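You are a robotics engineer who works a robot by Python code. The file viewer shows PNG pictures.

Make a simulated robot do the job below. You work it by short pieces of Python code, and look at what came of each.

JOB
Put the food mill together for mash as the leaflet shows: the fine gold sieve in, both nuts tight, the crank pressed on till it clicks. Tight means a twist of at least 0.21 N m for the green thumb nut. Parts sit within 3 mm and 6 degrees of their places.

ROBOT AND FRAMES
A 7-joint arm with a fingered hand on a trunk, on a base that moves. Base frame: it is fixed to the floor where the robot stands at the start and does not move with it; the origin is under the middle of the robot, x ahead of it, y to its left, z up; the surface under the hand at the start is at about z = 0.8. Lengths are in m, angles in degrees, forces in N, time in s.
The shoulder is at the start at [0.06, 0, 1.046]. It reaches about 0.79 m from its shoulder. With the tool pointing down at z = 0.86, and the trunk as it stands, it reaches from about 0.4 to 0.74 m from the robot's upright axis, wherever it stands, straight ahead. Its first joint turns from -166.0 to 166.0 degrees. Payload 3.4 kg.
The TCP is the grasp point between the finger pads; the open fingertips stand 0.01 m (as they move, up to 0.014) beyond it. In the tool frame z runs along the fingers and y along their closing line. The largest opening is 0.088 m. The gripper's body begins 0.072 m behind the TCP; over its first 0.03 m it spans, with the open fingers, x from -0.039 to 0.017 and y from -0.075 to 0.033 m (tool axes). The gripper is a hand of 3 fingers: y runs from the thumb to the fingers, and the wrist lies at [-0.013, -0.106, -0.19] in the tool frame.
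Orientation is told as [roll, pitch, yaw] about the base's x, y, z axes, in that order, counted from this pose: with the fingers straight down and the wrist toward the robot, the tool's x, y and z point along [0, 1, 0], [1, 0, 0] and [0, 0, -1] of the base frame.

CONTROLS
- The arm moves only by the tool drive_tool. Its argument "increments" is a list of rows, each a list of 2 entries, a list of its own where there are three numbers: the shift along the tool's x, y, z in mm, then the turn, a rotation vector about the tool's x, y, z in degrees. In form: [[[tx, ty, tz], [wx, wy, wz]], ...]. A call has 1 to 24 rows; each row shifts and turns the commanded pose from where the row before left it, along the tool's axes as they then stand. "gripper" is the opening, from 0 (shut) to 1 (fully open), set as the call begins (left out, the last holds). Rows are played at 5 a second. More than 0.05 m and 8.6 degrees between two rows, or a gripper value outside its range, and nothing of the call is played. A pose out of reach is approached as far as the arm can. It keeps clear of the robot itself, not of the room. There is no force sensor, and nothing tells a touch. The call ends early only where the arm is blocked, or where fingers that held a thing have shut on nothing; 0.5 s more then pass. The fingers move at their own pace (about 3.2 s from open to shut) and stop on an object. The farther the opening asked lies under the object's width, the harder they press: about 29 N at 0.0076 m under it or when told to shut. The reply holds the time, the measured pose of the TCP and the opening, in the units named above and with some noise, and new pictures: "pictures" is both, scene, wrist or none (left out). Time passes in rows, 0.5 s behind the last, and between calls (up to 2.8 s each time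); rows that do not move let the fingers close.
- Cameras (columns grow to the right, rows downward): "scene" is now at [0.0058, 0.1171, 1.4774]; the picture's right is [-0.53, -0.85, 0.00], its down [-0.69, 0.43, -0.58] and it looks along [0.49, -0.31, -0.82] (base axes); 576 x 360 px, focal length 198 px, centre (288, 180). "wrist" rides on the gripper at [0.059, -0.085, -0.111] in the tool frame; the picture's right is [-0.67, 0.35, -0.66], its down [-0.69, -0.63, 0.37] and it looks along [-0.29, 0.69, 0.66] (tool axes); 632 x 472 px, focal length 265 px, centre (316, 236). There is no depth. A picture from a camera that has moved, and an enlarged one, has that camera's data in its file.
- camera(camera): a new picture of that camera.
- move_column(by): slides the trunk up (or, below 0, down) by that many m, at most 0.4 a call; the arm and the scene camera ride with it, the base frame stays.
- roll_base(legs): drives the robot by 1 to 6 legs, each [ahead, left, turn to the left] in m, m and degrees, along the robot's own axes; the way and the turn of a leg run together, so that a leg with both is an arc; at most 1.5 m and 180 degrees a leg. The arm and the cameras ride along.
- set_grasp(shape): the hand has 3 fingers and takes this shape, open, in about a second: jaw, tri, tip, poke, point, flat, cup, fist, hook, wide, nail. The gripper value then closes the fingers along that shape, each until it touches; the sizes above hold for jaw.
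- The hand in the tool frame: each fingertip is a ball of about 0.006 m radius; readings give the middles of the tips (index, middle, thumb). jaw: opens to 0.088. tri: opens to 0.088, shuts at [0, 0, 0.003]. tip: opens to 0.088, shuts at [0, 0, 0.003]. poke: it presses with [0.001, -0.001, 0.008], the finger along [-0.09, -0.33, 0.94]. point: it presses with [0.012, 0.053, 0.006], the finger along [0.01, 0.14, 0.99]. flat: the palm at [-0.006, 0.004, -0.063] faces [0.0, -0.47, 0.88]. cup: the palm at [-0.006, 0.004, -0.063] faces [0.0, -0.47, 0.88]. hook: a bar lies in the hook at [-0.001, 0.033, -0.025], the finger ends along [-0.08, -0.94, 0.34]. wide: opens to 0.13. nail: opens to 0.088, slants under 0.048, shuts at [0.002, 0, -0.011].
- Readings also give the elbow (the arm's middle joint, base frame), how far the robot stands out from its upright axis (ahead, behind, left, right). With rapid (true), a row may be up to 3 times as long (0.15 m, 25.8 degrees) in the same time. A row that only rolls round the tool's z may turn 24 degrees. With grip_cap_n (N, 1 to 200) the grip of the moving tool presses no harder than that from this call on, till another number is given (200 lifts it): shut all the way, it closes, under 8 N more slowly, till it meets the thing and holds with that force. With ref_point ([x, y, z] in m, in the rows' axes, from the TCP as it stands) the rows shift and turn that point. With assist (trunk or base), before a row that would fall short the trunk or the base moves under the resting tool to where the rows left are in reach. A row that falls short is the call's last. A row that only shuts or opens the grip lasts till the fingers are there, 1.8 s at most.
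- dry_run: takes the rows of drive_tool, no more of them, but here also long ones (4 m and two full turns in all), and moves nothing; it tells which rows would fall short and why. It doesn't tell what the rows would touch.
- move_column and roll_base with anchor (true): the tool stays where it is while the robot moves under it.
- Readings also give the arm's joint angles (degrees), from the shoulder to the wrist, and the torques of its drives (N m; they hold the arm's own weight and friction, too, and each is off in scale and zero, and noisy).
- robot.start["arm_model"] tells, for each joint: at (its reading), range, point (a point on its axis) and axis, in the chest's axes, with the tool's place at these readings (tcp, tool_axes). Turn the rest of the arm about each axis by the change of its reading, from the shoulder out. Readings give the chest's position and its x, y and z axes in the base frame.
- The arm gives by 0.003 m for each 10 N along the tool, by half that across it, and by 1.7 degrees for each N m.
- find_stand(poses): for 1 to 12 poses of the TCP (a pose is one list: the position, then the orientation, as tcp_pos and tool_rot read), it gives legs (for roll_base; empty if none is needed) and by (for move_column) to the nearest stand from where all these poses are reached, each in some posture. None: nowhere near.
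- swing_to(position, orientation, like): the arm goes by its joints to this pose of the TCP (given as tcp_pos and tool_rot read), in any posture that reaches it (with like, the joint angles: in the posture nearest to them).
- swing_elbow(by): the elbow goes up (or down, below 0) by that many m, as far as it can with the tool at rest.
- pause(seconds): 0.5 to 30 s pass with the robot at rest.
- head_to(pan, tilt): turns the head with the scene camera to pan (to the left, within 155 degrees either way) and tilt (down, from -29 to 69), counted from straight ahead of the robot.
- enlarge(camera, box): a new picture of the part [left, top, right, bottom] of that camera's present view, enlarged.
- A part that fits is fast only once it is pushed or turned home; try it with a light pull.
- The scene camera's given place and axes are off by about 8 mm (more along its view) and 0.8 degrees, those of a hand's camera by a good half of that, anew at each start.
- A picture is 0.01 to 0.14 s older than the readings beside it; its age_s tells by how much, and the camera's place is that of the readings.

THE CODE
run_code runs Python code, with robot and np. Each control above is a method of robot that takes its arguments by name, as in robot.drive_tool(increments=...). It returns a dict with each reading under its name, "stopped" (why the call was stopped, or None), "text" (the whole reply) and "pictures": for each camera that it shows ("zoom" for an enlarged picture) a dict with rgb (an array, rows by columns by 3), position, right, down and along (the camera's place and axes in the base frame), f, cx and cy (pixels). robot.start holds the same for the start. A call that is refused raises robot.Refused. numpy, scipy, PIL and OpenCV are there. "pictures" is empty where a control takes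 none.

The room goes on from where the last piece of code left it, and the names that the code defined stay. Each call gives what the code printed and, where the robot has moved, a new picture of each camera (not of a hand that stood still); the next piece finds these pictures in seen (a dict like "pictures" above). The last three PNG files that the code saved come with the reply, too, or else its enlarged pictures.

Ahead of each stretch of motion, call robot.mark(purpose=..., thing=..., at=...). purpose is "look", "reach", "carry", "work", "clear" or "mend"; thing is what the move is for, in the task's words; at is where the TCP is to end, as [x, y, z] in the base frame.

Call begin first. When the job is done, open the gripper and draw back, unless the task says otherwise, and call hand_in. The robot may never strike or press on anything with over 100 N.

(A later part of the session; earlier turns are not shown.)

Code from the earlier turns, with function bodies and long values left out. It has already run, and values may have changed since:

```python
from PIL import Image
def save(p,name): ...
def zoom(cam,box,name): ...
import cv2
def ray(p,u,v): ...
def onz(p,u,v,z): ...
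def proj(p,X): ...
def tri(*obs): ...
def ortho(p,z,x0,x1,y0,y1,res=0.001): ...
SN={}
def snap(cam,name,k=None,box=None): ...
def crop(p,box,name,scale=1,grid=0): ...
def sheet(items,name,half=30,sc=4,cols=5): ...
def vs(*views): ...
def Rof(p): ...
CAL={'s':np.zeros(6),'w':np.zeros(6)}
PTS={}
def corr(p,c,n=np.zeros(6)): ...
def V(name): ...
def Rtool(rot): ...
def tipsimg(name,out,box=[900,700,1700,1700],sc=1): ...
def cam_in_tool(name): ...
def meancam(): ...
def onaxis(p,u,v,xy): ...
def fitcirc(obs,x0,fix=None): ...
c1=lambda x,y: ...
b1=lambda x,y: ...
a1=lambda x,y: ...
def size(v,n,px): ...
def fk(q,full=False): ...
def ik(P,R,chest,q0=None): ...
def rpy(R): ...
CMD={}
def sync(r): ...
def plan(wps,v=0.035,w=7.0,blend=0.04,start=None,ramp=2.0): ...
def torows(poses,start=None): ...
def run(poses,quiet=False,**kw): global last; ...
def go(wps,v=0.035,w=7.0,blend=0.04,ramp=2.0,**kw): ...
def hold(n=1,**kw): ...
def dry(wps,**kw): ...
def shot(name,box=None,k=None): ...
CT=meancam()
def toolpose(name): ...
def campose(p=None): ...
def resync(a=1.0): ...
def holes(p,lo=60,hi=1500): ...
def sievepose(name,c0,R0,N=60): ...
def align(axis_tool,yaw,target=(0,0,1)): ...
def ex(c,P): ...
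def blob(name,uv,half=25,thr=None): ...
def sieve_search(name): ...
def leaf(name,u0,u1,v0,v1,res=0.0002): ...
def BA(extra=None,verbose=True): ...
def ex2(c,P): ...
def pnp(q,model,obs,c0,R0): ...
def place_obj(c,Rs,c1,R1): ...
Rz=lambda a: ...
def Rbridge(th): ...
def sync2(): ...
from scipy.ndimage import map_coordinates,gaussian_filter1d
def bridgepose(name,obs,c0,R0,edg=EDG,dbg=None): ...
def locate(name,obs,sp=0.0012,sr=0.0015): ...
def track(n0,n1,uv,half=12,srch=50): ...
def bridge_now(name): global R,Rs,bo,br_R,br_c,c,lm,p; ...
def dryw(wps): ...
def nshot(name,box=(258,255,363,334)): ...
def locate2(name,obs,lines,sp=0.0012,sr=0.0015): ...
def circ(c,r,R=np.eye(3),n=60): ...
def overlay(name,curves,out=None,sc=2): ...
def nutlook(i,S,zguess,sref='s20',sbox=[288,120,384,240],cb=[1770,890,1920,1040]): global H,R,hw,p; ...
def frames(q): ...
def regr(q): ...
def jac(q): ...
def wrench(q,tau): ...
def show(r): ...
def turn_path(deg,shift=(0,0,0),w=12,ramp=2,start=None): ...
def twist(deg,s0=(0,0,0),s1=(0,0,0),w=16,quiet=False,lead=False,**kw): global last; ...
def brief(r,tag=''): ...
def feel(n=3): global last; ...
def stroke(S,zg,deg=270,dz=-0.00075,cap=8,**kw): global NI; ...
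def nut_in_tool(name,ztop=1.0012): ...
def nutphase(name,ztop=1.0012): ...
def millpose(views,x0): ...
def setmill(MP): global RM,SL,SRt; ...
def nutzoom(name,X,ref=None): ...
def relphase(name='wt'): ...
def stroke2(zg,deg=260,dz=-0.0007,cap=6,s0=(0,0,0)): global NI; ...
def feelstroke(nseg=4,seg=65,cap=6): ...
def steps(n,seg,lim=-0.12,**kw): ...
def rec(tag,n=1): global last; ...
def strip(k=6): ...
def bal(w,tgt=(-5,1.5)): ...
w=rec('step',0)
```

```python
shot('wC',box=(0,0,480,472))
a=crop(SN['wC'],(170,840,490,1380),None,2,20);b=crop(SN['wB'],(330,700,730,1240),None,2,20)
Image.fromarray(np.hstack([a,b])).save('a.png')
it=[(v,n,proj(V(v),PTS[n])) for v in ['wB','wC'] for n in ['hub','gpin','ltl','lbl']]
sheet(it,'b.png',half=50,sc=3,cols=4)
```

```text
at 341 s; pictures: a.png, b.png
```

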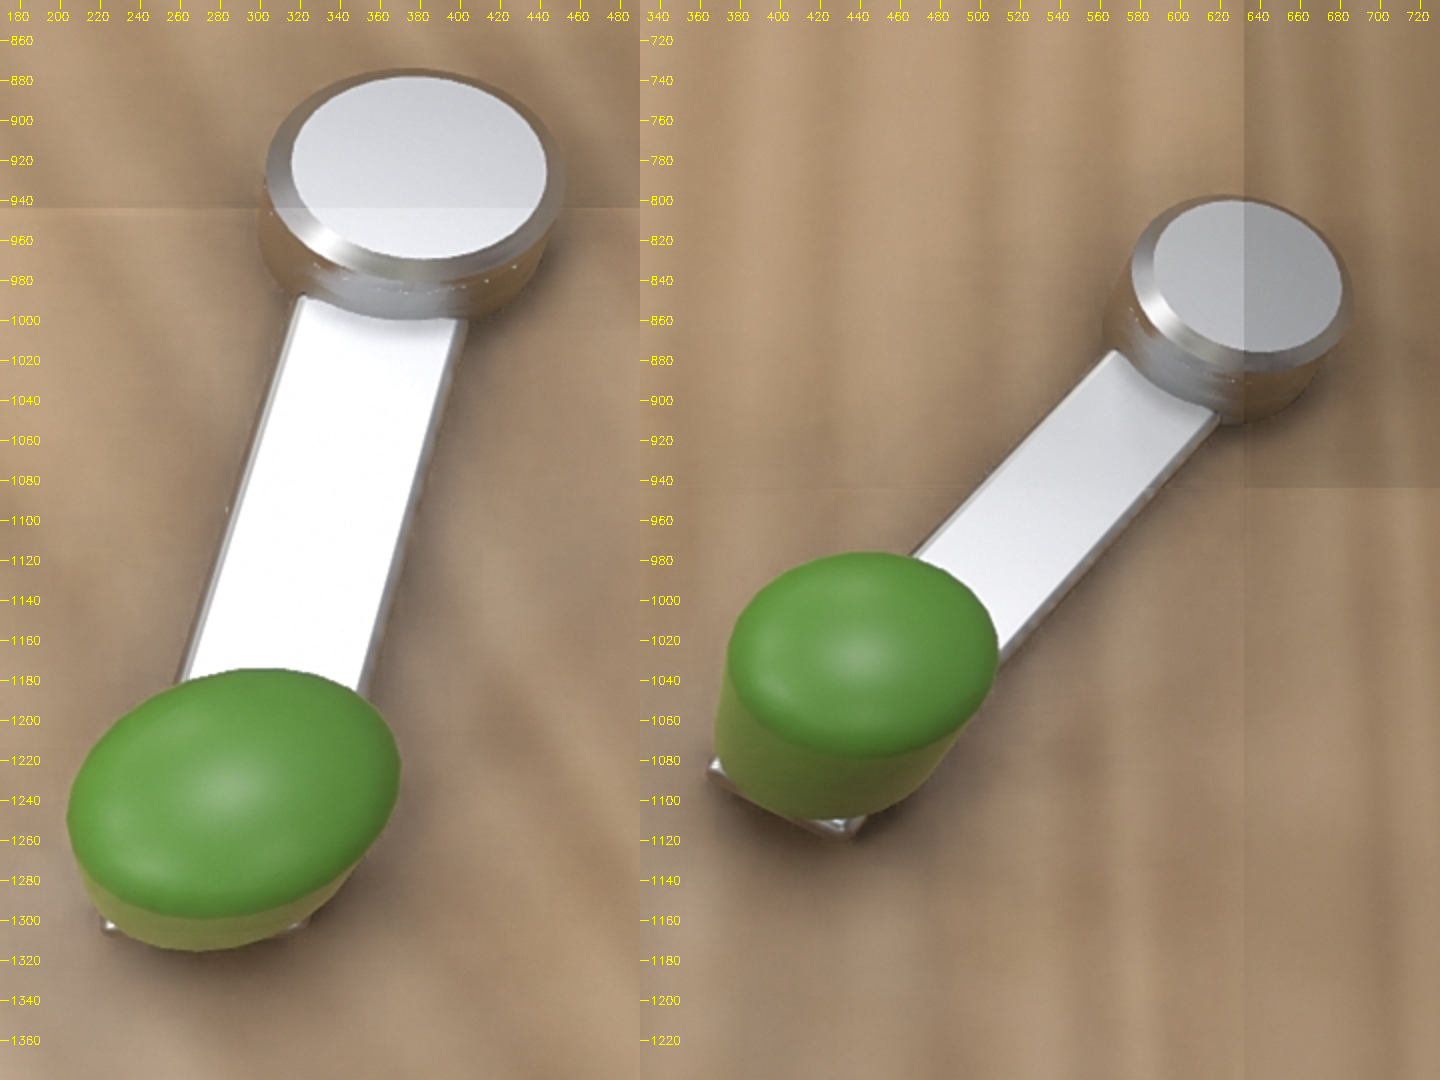

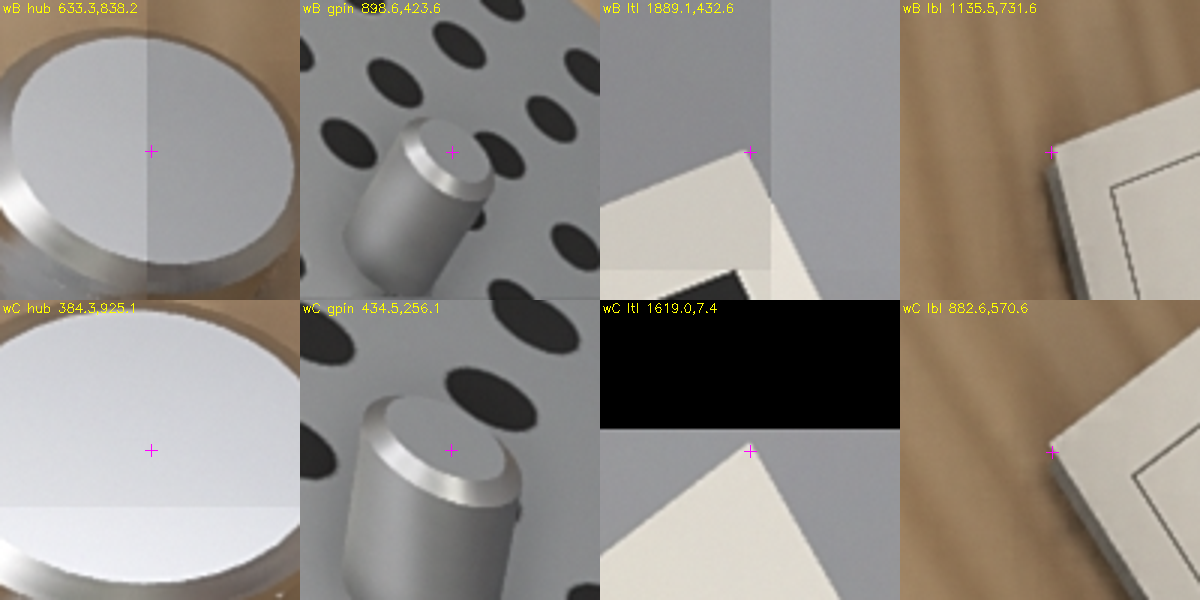

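```python
locate('wB',{'hub':(634,837.7),'gpin':(898,422.7),'ltl':(1887.7,431.3),'lbl':(1136.3,730.5)})
locate('wC',{'hub':(379.7,923.6),'gpin':(432.7,252),'ltl':(1618.7,4),'lbl':(881.6,567.7)})
ob={'jA':[(1036.2,1486.0),(567.5,875),(322.5,988)],'jB':[(1054,1464.7),(617,906.5),(398,999)],'eA':[(1126,1532.3),(368,1082),(225,1301)],'eB':[(1143,1510.7),(432,1113),(317,1301)],'hub':[(1018.1,1456.6),(634,837.7),(379.7,923.6)]}
T={}
for k,u in ob.items():
    T[k],e=tri(*[(V(v),*a) for v,a in zip(['sA','wB','wC'],u)]);print(k,T[k],e)
d=(T['eA']+T['eB']-T['jA']-T['jB'])/2;print('arm az',np.degrees(np.arctan2(d[1],d[0])),'slope',np.degrees(np.arcsin(d[2]/np.linalg.norm(d))),np.linalg.norm(d))
d=(T['eA']+T['eB'])/2-T['hub'];print(np.degrees(np.arctan2(d[1],d[0])),d)
# top-face ellipse fit
def edgepts(name,c,r0,R=np.eye(3),span=0.0012,n=48,mode='blue'):
    q=V(name);im=SN[name]['rgb'].astype(float);g=im[...,2];out=[]
    for t in np.linspace(0,2*np.pi,n,endpoint=False):
        rs=np.linspace(r0-span,r0+span,61);uv=proj(q,c+rs[:,None]*(R@[np.cos(t),np.sin(t),0]));s=map_coordinates(g,(uv-0.5)[:,::-1].T,order=1)
        ds=np.abs(np.convolve(s,[1,1,1,0,-1,-1,-1],'valid'));i=np.argmax(ds)+3
        if ds.max()>12: out.append(uv[i])
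    return np.array(out)
print([np.linalg.norm(onz(V('wC'),*u,0.8206)-T['hub']) for u in [(315.5,921),(443.3,926),(377,878),(382,969.3)]])
```

```text
view wB [-0.4 -0.2  0.1] [ 0.01  0.01 -0.07] [ 0.1 -0.3  0.4  0.3  0.4 -0.  -1.   0.2]
view wC [ 0.6 -0.5 -0.4] [-0.03  0.01  0.02] [ 0.6 -0.8 -1.   0.5  0.6  0.  -0.4  0.8]
jA [0.5867 0.0393 0.8046] [0.0002, 0.0001, 0.0002]
jB [0.5972 0.0303 0.805 ] [0.0, 0.0001, 0.0001]
eA [ 0.5438 -0.0131  0.8058] [0.0001, 0.0001, 0.0001]
eB [ 0.5547 -0.0216  0.805 ] [0.0002, 0.0002, 0.0003]
hub [0.599  0.0434 0.8209] [0.0001, 0.0001, 0.0001]
arm az -129.3433004812737 slope 0.5042268550834115 0.06740069060830738
-129.3048090468578 [-0.0497 -0.0608 -0.0154]
[np.float64(0.010715072299939427), np.float64(0.011318333544914946), np.float64(0.011148751671710715), np.float64(0.010907196476289903)]
at 341 s; pictures: none, as the robot has not moved
```

```python
HUB=T['hub'];hc=np.array([-0.0007,-0.0013,0])
Rp=Rtool([0,0,6]);pp=HUB-Rp@hc;pp[2]=0.8155
p0=CMD['p'].copy()
wps=[(np.r_[p0[:2],1.04],[0,0,15]),(np.r_[pp[0]+0.003,pp[1]-0.035,1.03],[0,0,10]),(np.r_[pp[:2],0.90],Rp),(pp,Rp)]
dry(wps+[(np.r_[pp[:2],1.06],Rp),([0.625,-0.204,1.06],[0,0,47]),([0.625,-0.204,1.0],[0,0,47])],blend=0.025)
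for p_,R_ in plan(wps,v=0.03,blend=0.04,ramp=3): print(np.round(p_,4),round(rpy(R_)[2],1))
```

```text
every row is in reach
fingertips at the last pose, as now bent (base frame): [[0.631, -0.191, 0.997], [0.642, -0.2, 0.997], [0.616, -0.219, 0.998]]
[ 0.6202 -0.0879  1.0016] 15.9
[ 0.6202 -0.0879  1.0155] 15.6
[ 0.6194 -0.0832  1.0335] 15.0
[ 0.6157 -0.0619  1.0373] 13.7
[ 0.6109 -0.0347  1.0345] 12.3
[ 0.6066 -0.0098  1.0289] 10.9
[0.6038 0.0082 1.015 ] 9.7
[0.6023 0.0193 0.9928] 8.9
[0.6017 0.0265 0.966 ] 8.0
[0.6011 0.0337 0.9392] 7.2
[0.6006 0.0397 0.9122] 6.4
[0.6003 0.0432 0.8848] 6.0
[0.6002 0.0443 0.8572] 6.0
[0.6002 0.0443 0.834 ] 6.0
[0.6002 0.0443 0.8201] 6.0
[0.6002 0.0443 0.8155] 6.0
at 341 s; pictures: scene, wrist
```

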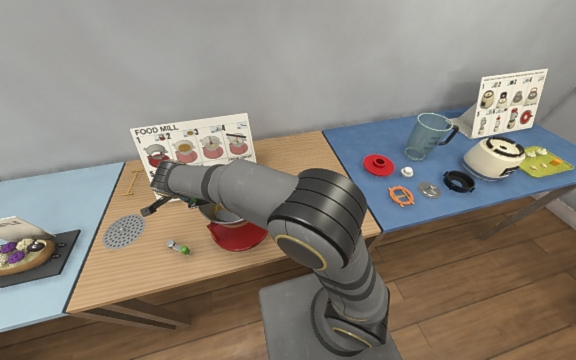

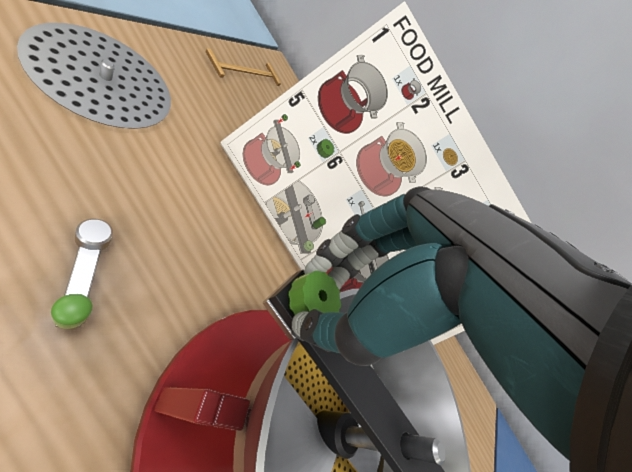

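```python
robot.mark(purpose='clear',thing='left green thumb nut',at=CMD['p'].tolist())
hold(1,gripper=0.48,quiet=True);w=rec('open',0)
robot.mark(purpose='reach',thing='crank',at=pp.tolist())
go(wps,v=0.03,blend=0.04,ramp=3)
shot('wD',box=(150,200,480,472));shot('sD',box=(140,200,220,280))
q=V('wD');u=proj(q,HUB);print(u)
a=crop(SN['wD'],(u[0]-400,u[1]-250,u[0]+400,u[1]+650),None,1,50)
u=proj(V('sD'),HUB);b=crop(SN['sD'],(u[0]-100,u[1]-150,u[0]+130,u[1]+150),None,3,20)
Image.fromarray(np.hstack([a,b])).save('a.png')
```

```text
open yaw 15.9 give 0.2 nut abs 6.1 rel 20.2 F [-0.4  0.3 -0.3] Mz -0.003 t7 0.012 hole [374.5 242. ] [[0.0051, 0.0278, 0.0024], [-0.0093, 0.0268, 0.0027], [0.0, -0.0277, 0.0019]] 0.0426
t 345.9 tcp [0.6002, 0.0424, 0.8165] [0.0, 0.0, 6.1] gap 0.0425 err mm [ 0.  -1.9  1. ] stop None
  q [-66.8, 56.4, -10.5, 70.7, -36.7, 37.4, 82.8] tips [[0.0051, 0.0278, 0.0024], [-0.0093, 0.0268, 0.0027], [0.0, -0.0277, 0.0019]]
  F [-0.9  0.3  0.7] M [ 0.01  0.01 -0.04] dtau [-0.52 -0.6   0.2   0.03  0.14 -0.11  0.04]
[1278.4345 1173.281 ]
at 346 s; pictures: scene, wrist, a.png
```

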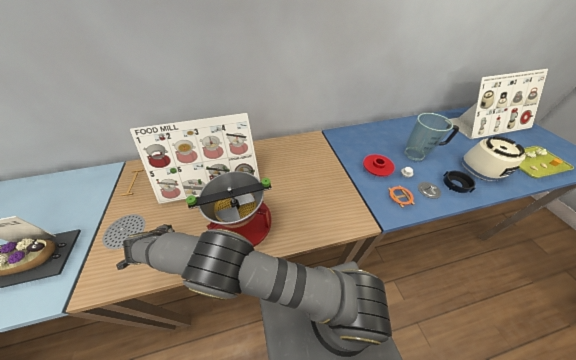

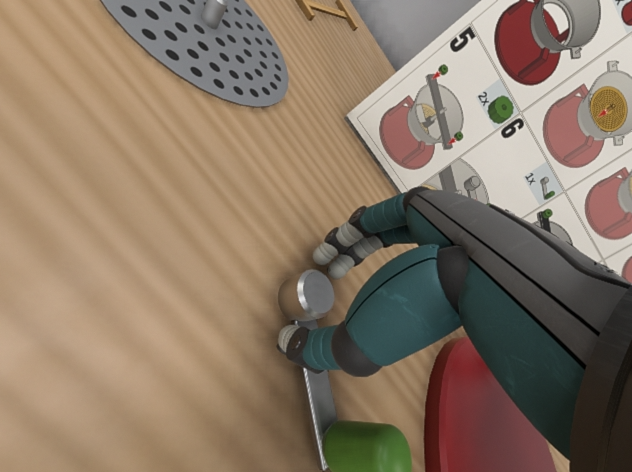

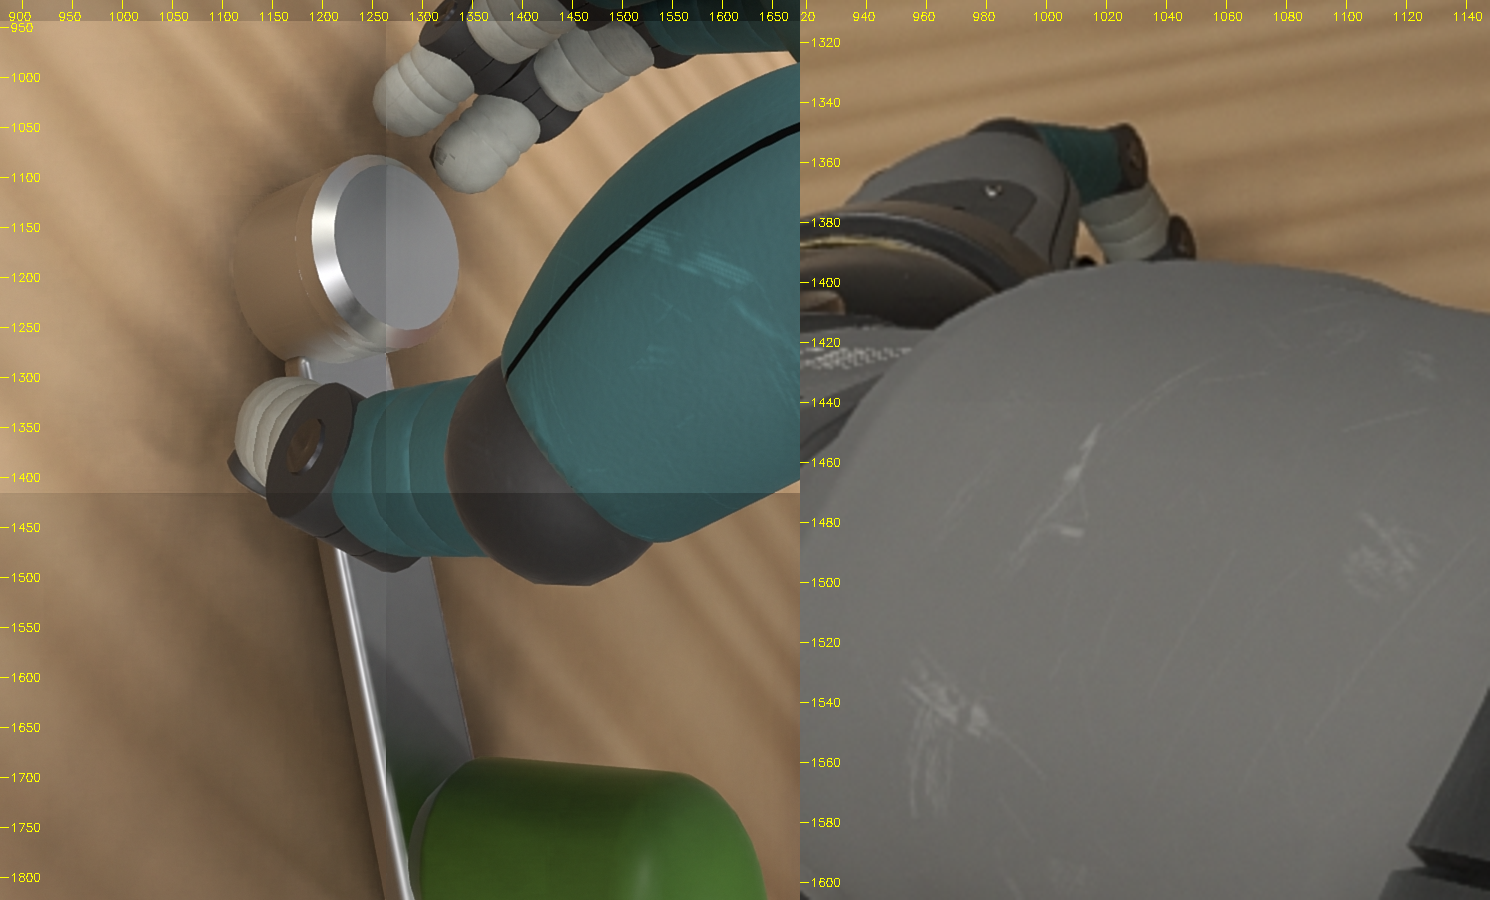

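```python
shot('sE',box=(110,100,300,280));shot('wD')
q=V('sE');it=[('sE',n,proj(q,PTS[n])) for n in ['gpin','ltl','ltr','lbl','nL','top2','nR']]
it+=[('wD',n,proj(V('wD'),PTS[n])) for n in ['lbl']]
sheet(it,'a.png',half=40,sc=4,cols=4)
crop(SN['sE'],(1090,980,1660,1400),'b.png',2.5,0)
def CTq(name): return corr(dict(CT,f=SN[name]['f'],cx=SN[name]['cx'],cy=SN[name]['cy']),CAL['w'])
print(onz(CTq('wD'),1273.5,1169.5,CMD['p'][2]+0.0003-0.8207))
crop(SN['wD'],(1080,1040,1680,1888),'c.png',1.3,50)
```

```text
[ 0.001  -0.0013 -0.0049]
at 346 s; pictures: a.png, b.png, c.png
```

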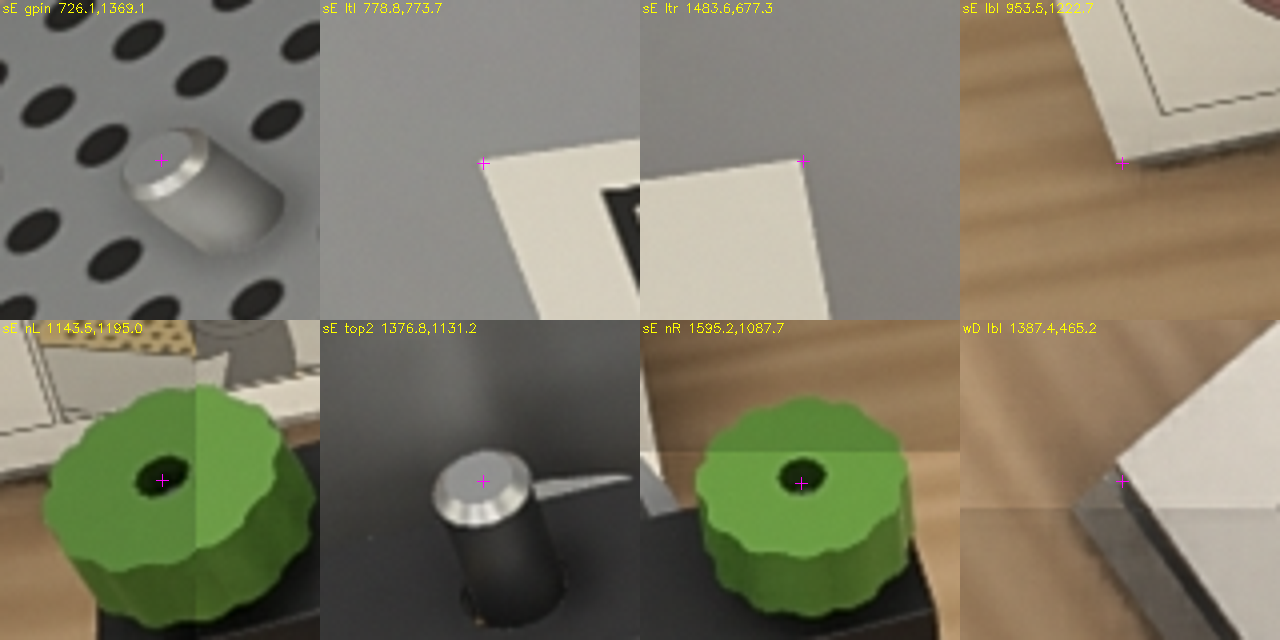

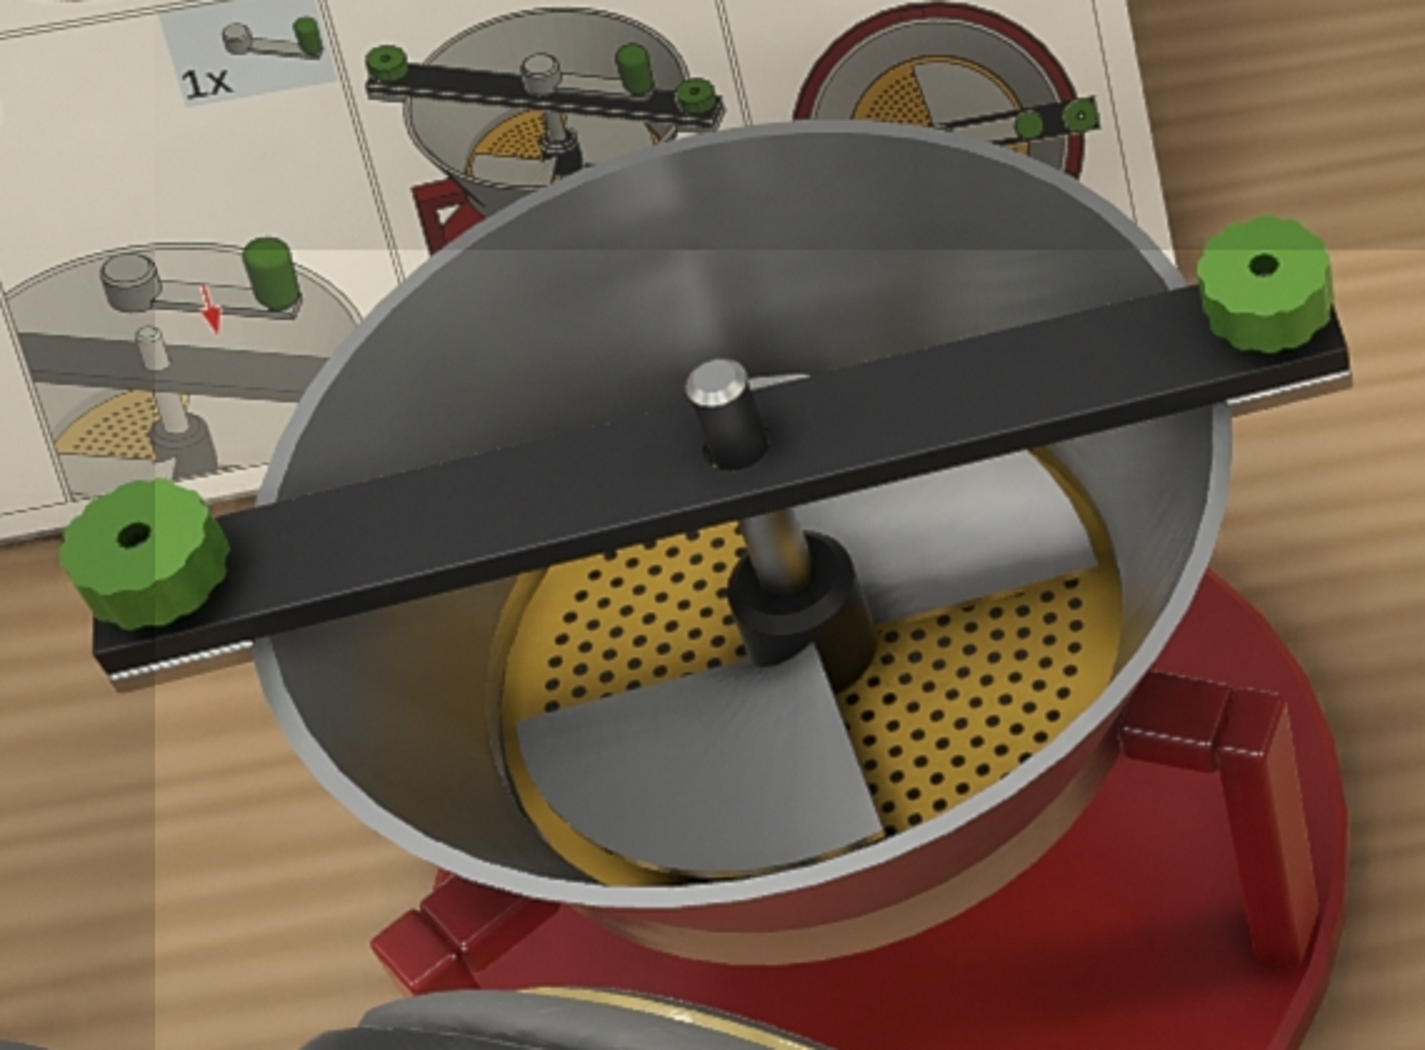

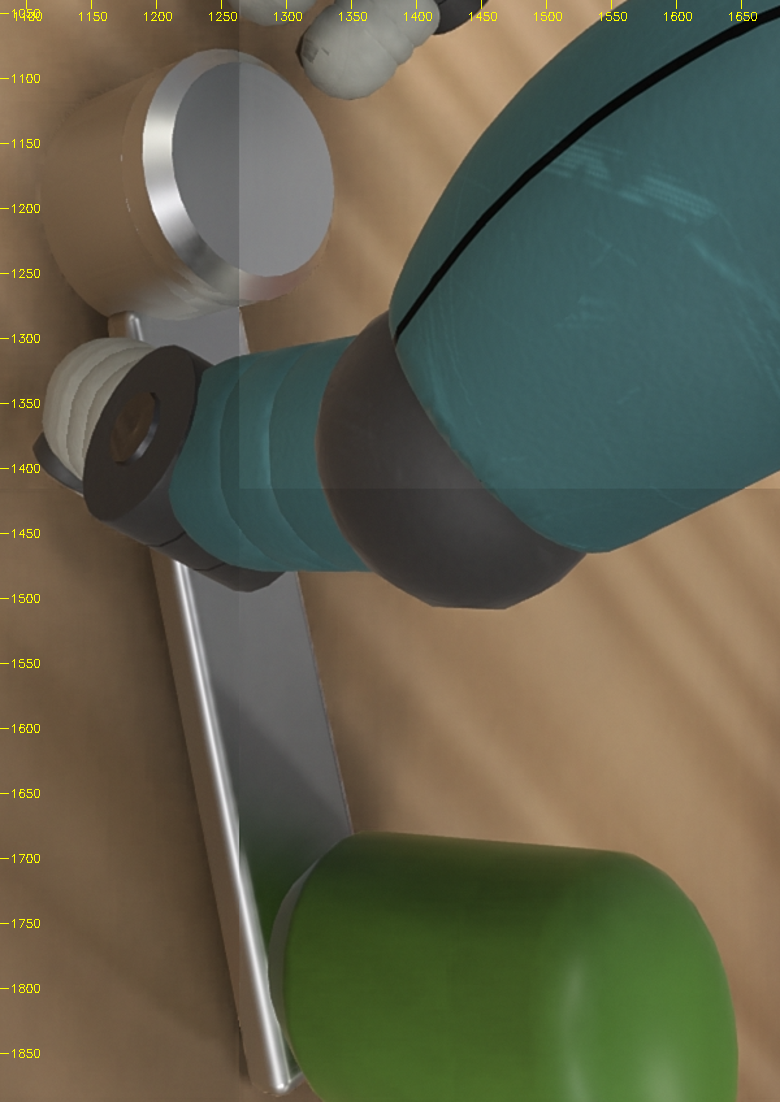

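```python
locate('sE',{'gpin':(726.5,1368.5),'ltl':(778.2,772.7),'ltr':(1483.2,676.6),'lbl':(953.5,1222.2)})
q=V('sE');PTS['nL']=onz(q,*blob('sE',(1143,1194),12,thr=60),1.0012);PTS['nR']=onz(q,*blob('sE',(1595,1086),12,thr=60),1.0012);PTS['top2']=onz(q,1376.4,1130.4,1.0066);print(PTS['nL'],PTS['nR'],PTS['top2'],np.degrees(np.arctan2(*(PTS['nL']-PTS['nR'])[1::-1])))
pp=CMD['p']+CMD['R']@np.array([0.0014,0,0])
robot.mark(purpose='reach',thing='crank',at=pp.tolist())
run([(pp,CMD['R'])]*5,gripper=0.13,grip_cap_n=14)
shot('wE');crop(SN['wE'],(1080,1040,1680,1888),'a.png',1.3,50)
```

```text
view sE [-0.1 -0.  -0. ] [ 0.02  0.03 -0.01] [-0.3 -0.1  0.2  0.4  0.1 -0.2 -0.1 -0.1]
[ 0.6201 -0.0894  1.0012] [ 0.6286 -0.3172  1.0012] [ 0.625  -0.2039  1.0066] 92.12285003741968
t 347.4 tcp [0.601, 0.044, 0.815] [0.0, 0.0, 6.1] gap 0.0207 err mm [ 1.  -1.6 -0.5] stop None
  q [-66.8, 56.7, -10.4, 70.1, -36.6, 37.6, 82.7] tips [[0.0049, 0.015, 0.003], [-0.0095, 0.0133, 0.0032], [-0.0002, -0.0167, 0.0017]]
  F [-0.4  0.6 -0. ] M [0.   0.02 0.01] dtau [-0.06 -0.1   0.35 -0.33  0.16 -0.14  0.  ]
at 347 s; pictures: scene, wrist, a.png
```

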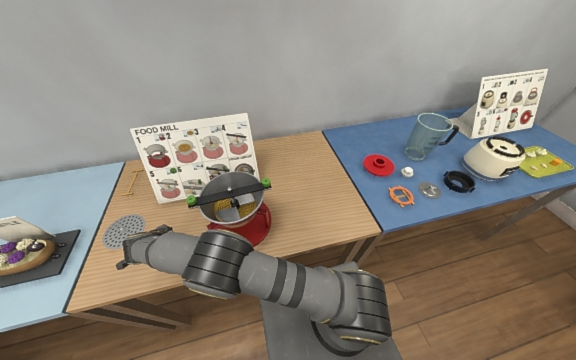

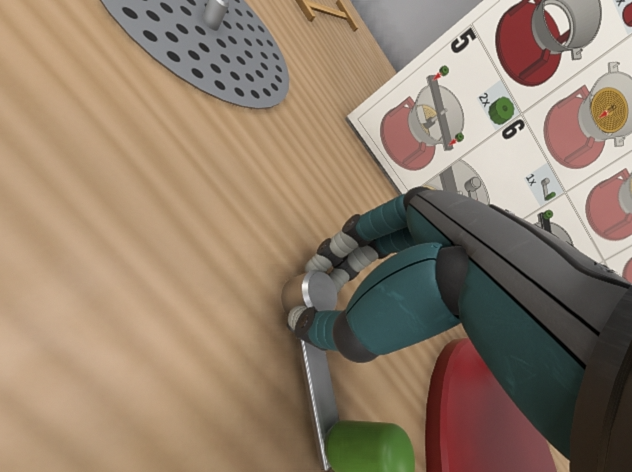

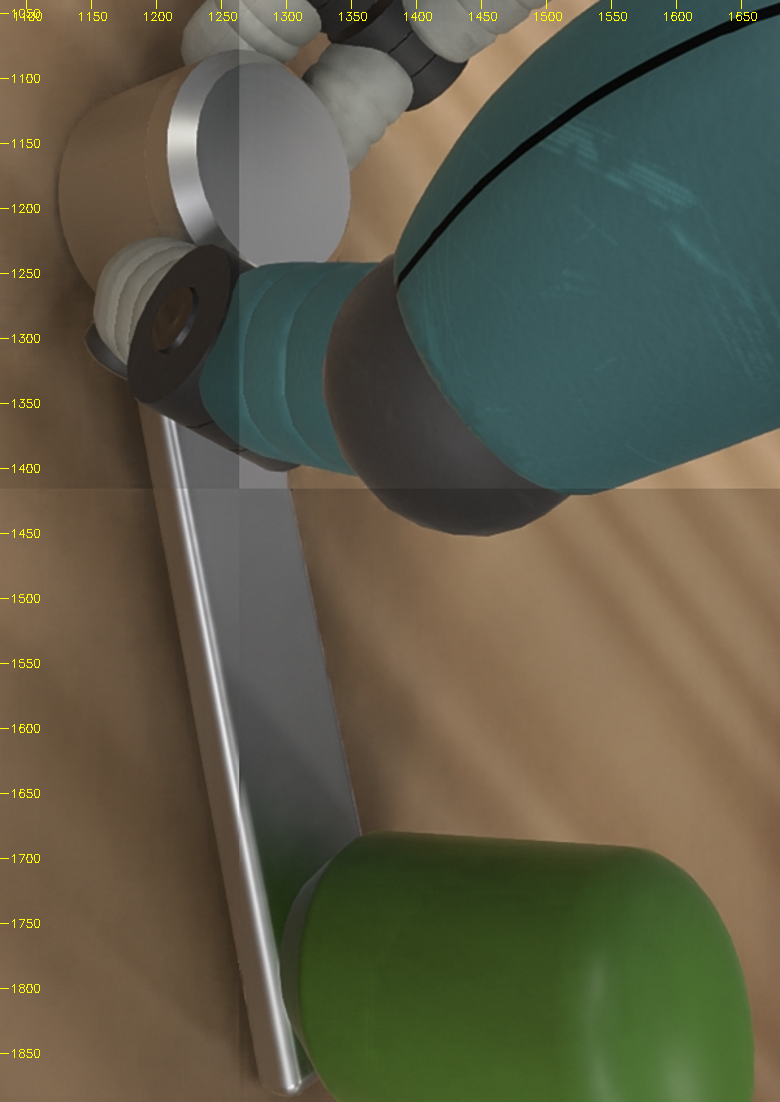

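```python
robot.mark(purpose='carry',thing='crank',at=[0.625,-0.203,1.005])
go([(CMD['p']+[0,0,0.03],None)],v=0.014)
shot('wF');Image.fromarray(np.hstack([crop(SN[k],(1080,1040,1680,1888),None,1.2,50) for k in ['wE','wF']])).save('a.png')
```

```text
t 348.9 tcp [0.6, 0.0464, 0.8463] [0.0, 0.0, 6.1] gap 0.0185 err mm [-0.   0.8  0.8] stop None
  q [-66.2, 53.2, -9.4, 70.0, -35.6, 40.5, 79.8] tips [[0.0056, 0.0139, 0.0027], [-0.0091, 0.0146, 0.0029], [-0.0002, -0.0167, 0.0017]]
  F [-1.3 -0.5  1.2] M [0.01 0.03 0.01] dtau [ 0.24 -0.5   0.51 -0.43  0.19  0.06 -0.03]
at 349 s; pictures: scene, wrist, a.png
```

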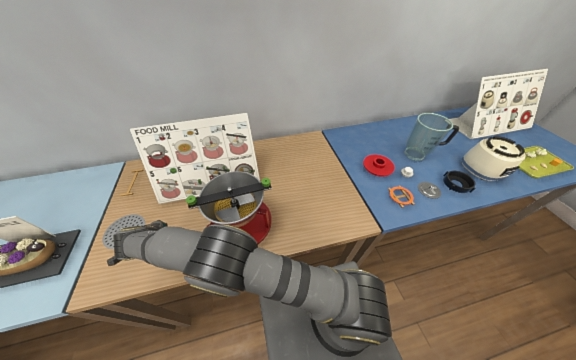

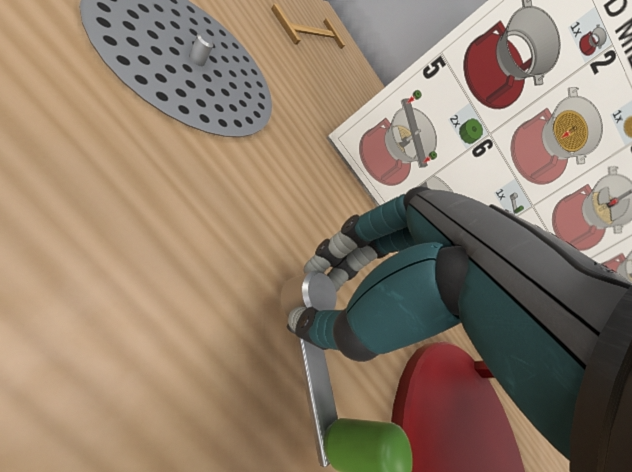

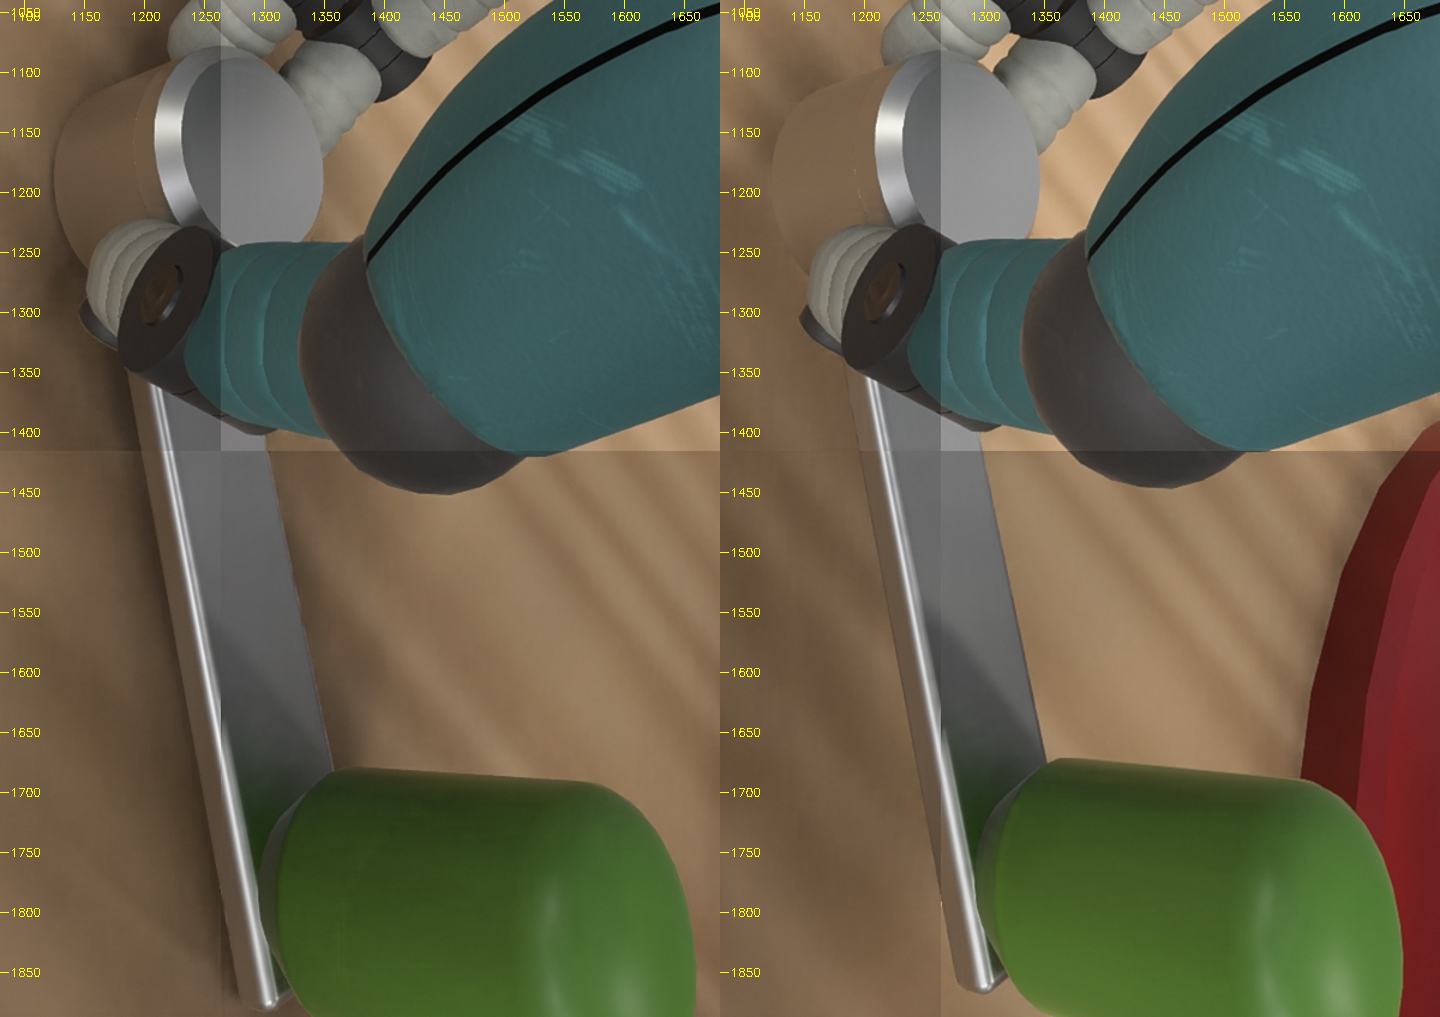

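```python
hc=onz(CTq('wF'),1288.5,1172,-0.0049);print(hc)
Rq=Rtool([0,0,6+41.4]);pq=PTS['top2']-Rq@hc;pq[2]=1.031
p0=CMD['p'].copy()
wps=[(np.r_[p0[:2],1.055],[0,0,9]),(np.r_[pq[:2],1.055],[0,0,46]),(pq,Rq)]
for p_,R_ in plan(wps,v=0.028,blend=0.04,ramp=3): print(np.round(p_,4),round(rpy(R_)[2],1),np.round(p_+R_@[-0.058,-0.058,0.017],3))
go(wps,v=0.028,blend=0.04,ramp=3)
shot('wG');shot('sG',box=(110,100,300,280))
crop(SN['wG'],(930,1000,1730,1888),'a.png',1.2,50)
crop(SN['sG'],(1260,960,1660,1220),'b.png',3.5,20)
```

```text
[-0.0013  0.0001 -0.0049]
[0.6    0.0456 0.85  ] 6.1 [ 0.548 -0.018  0.833]
[0.6    0.0456 0.8634] 6.3 [ 0.549 -0.018  0.846]
[0.6    0.0456 0.8858] 6.6 [ 0.549 -0.019  0.869]
[0.6    0.0456 0.9126] 7.0 [ 0.55  -0.019  0.896]
[0.6    0.0456 0.9395] 7.3 [ 0.55  -0.019  0.922]
[0.6    0.0456 0.9663] 7.7 [ 0.55  -0.02   0.949]
[0.6    0.0456 0.9932] 8.1 [ 0.551 -0.02   0.976]
[0.6001 0.0455 1.0199] 8.5 [ 0.551 -0.02   1.003]
[0.6007 0.0393 1.0405] 8.9 [ 0.552 -0.027  1.024]
[0.6021 0.0242 1.0522] 11.8 [ 0.557 -0.044  1.035]
[0.6044 0.0002 1.055 ] 15.8 [ 0.564 -0.071  1.038]
[ 0.607  -0.0265  1.055 ] 19.7 [ 0.572 -0.101  1.038]
[ 0.6096 -0.0532  1.055 ] 23.7 [ 0.58  -0.13   1.038]
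[ 0.6121 -0.0799  1.055 ] 27.7 [ 0.588 -0.158  1.038]
[ 0.6147 -0.1067  1.055 ] 31.7 [ 0.596 -0.186  1.038]
[ 0.6173 -0.1334  1.055 ] 35.6 [ 0.604 -0.214  1.038]
[ 0.6198 -0.1601  1.055 ] 39.6 [ 0.612 -0.242  1.038]
[ 0.6224 -0.1869  1.055 ] 43.6 [ 0.62  -0.269  1.038]
[ 0.6239 -0.2024  1.0482] 46.4 [ 0.626 -0.284  1.031]
[ 0.624  -0.2031  1.0355] 47.1 [ 0.627 -0.285  1.018]
[ 0.624  -0.2031  1.031 ] 47.4 [ 0.627 -0.285  1.014]
t 353.5 tcp [0.6253, -0.2057, 1.0303] [-0.2, 0.2, 47.5] gap 0.0181 err mm [ 1.3 -2.6 -0.7] stop None
  q [-25.1, 1.6, -2.9, 110.3, 25.4, 36.6, -41.6] tips [[0.0056, 0.0139, 0.0027], [-0.0091, 0.0146, 0.0029], [0.0009, -0.0165, 0.0021]]
  F [ 0.9  0.5 -1.4] M [-0.   -0.    0.01] dtau [-0.    0.49  0.06  0.32 -0.06 -0.11 -0.02]
at 354 s; pictures: scene, wrist, a.png, b.png
```

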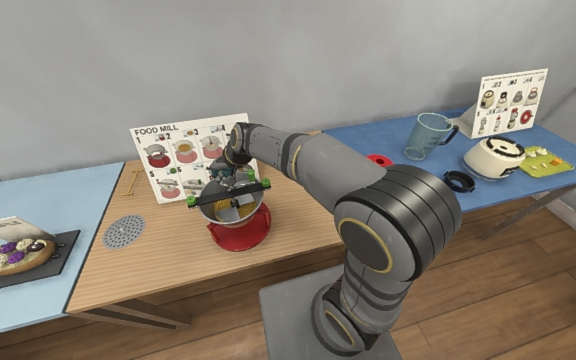

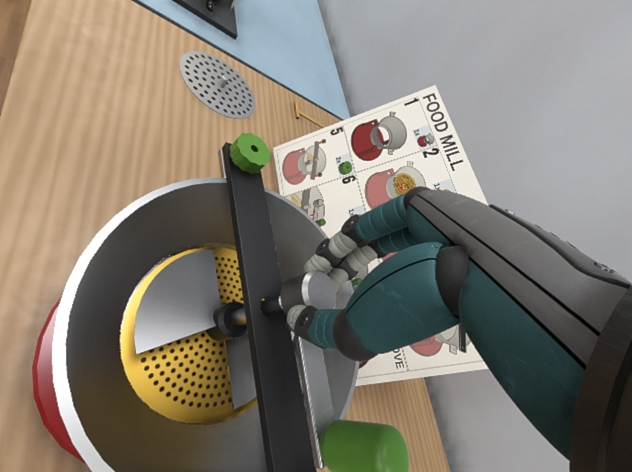

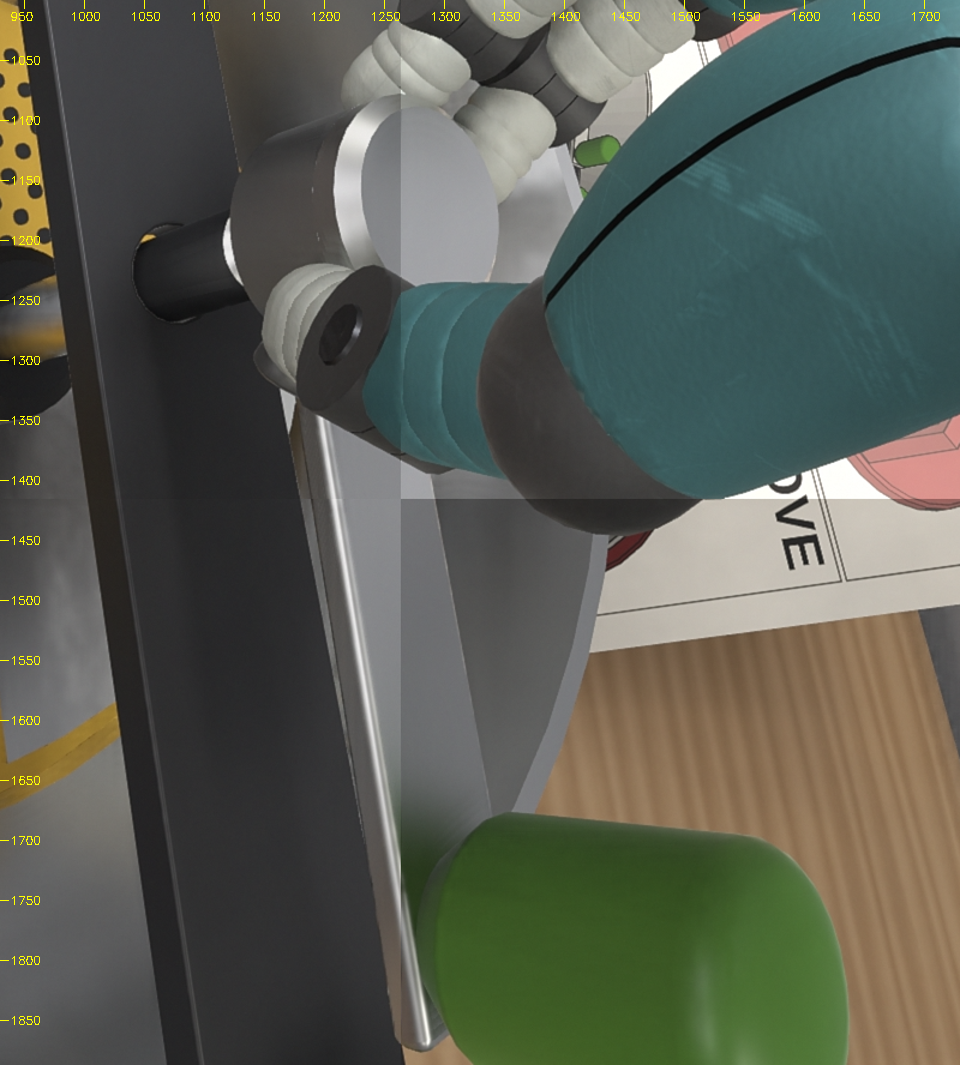

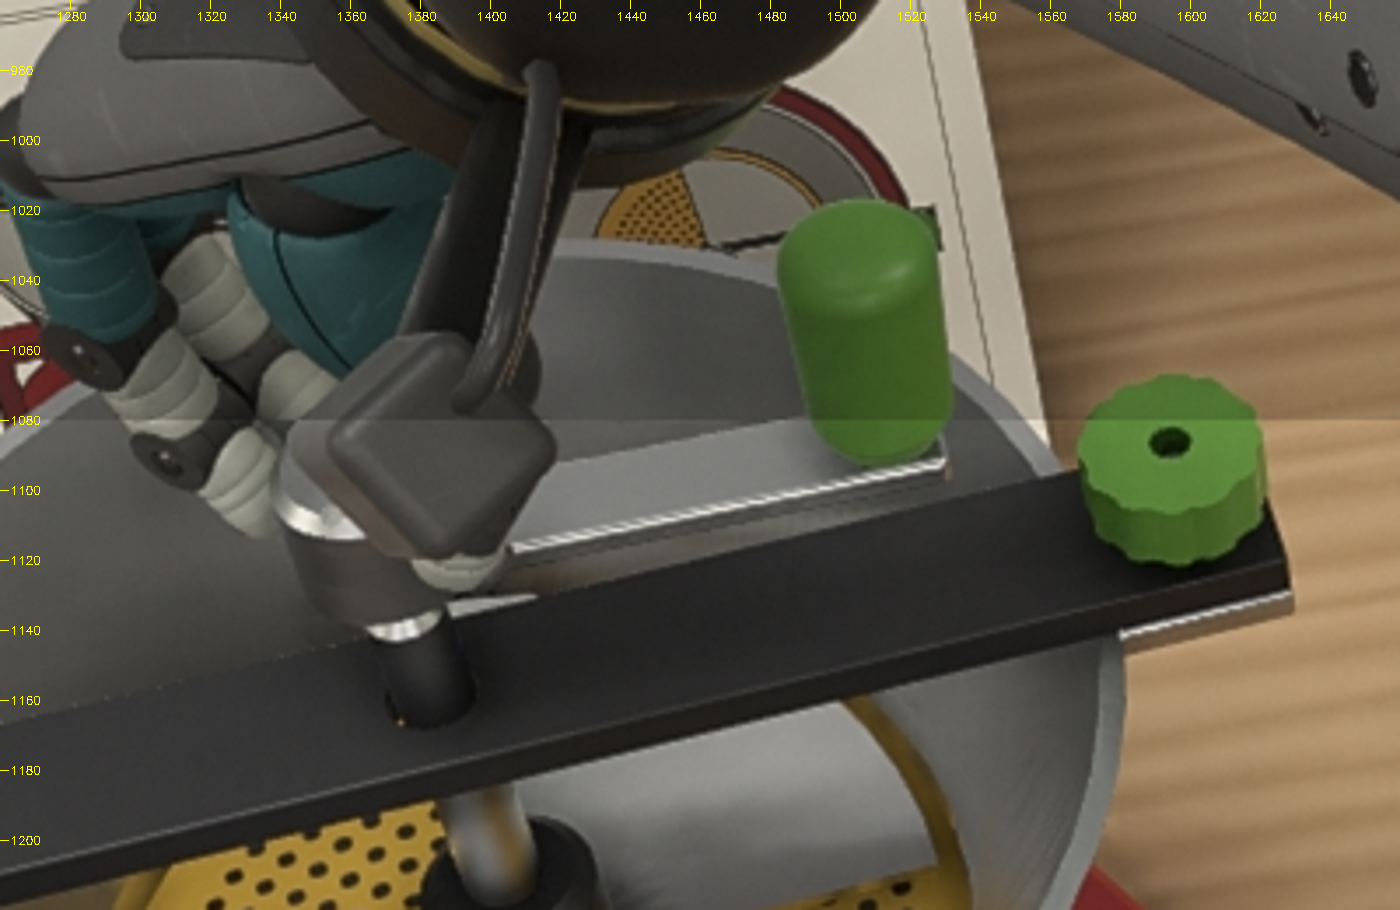

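```python
it=[('sG',n,proj(V('sG'),PTS[n])) for n in ['gpin','ltl','ltr','lbl','nL','nR']]
it+=[('wG',n,proj(V('wG'),PTS[n])) for n in ['gpin','ltl','lbl','nL']]
sheet(it,'a.png',half=35,sc=4,cols=5)
def sil(q,c,R,r,z0,z1,x=0):
    a=R[:,2];b=c+R[:,0]*x;d=b-q['position'];d-=a*(d@a);L=np.linalg.norm(d);d/=L;n=np.cross(a,d);s=r/L
    return [np.array([b+a*z+r*(sg*n*np.sqrt(1-s*s)-d*s) for z in np.linspace(z0,z1,12)]) for sg in (1,-1)]
def crank_curves(q,c,R,P=(0.07,0.012,0.007,0.005,0.079)):
    xk,rk,hw,th,xe=P
    L=lambda a,b:c+np.linspace(a,b,20)@R.T
    return [circ(c+R[:,2]*0.02,0.011,R),circ(c+R[:,2]*0.018,0.013,R),circ(c,0.013,R)]+sil(q,c,R,0.013,0,0.018)+sil(q,c,R,rk,0.009,0.038,xk)+[L([0.012,s*hw,z],[xe,s*hw,z]) for s in (1,-1) for z in (0,th)]+[L([xe,-hw,0],[xe,hw,0]),L([xe,-hw,0],[xe,-hw,th])]
c0=np.r_[PTS['top2'][:2],1.0159];R0=Rz(-87.9)
def shaftc(q):
    b=np.r_[PTS['top2'][:2],0.984];return [circ(b,0.006),circ(b+[0,0,0.0206],0.006)]+sil(q,b,np.eye(3),0.006,0,0.0206)
def ov(name,cv,box,sc):
    im=crop(SN[name],box,None,sc)
    for X in cv: cv2.polylines(im,[np.round(((proj(V(name),X)-box[:2])*sc-0.5)*16).astype(np.int32)],False,(255,0,255),1,cv2.LINE_AA,4)
    return im
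Image.fromarray(ov('wG',crank_curves(V('wG'),c0,R0)+shaftc(V('wG')),(930,1000,1730,1888),1.2)).save('b.png')
Image.fromarray(ov('sG',crank_curves(V('sG'),c0,R0)+shaftc(V('sG')),(1300,1000,1560,1190),5)).save('c.png')
```

```text
at 354 s; pictures: a.png, b.png, c.png
```

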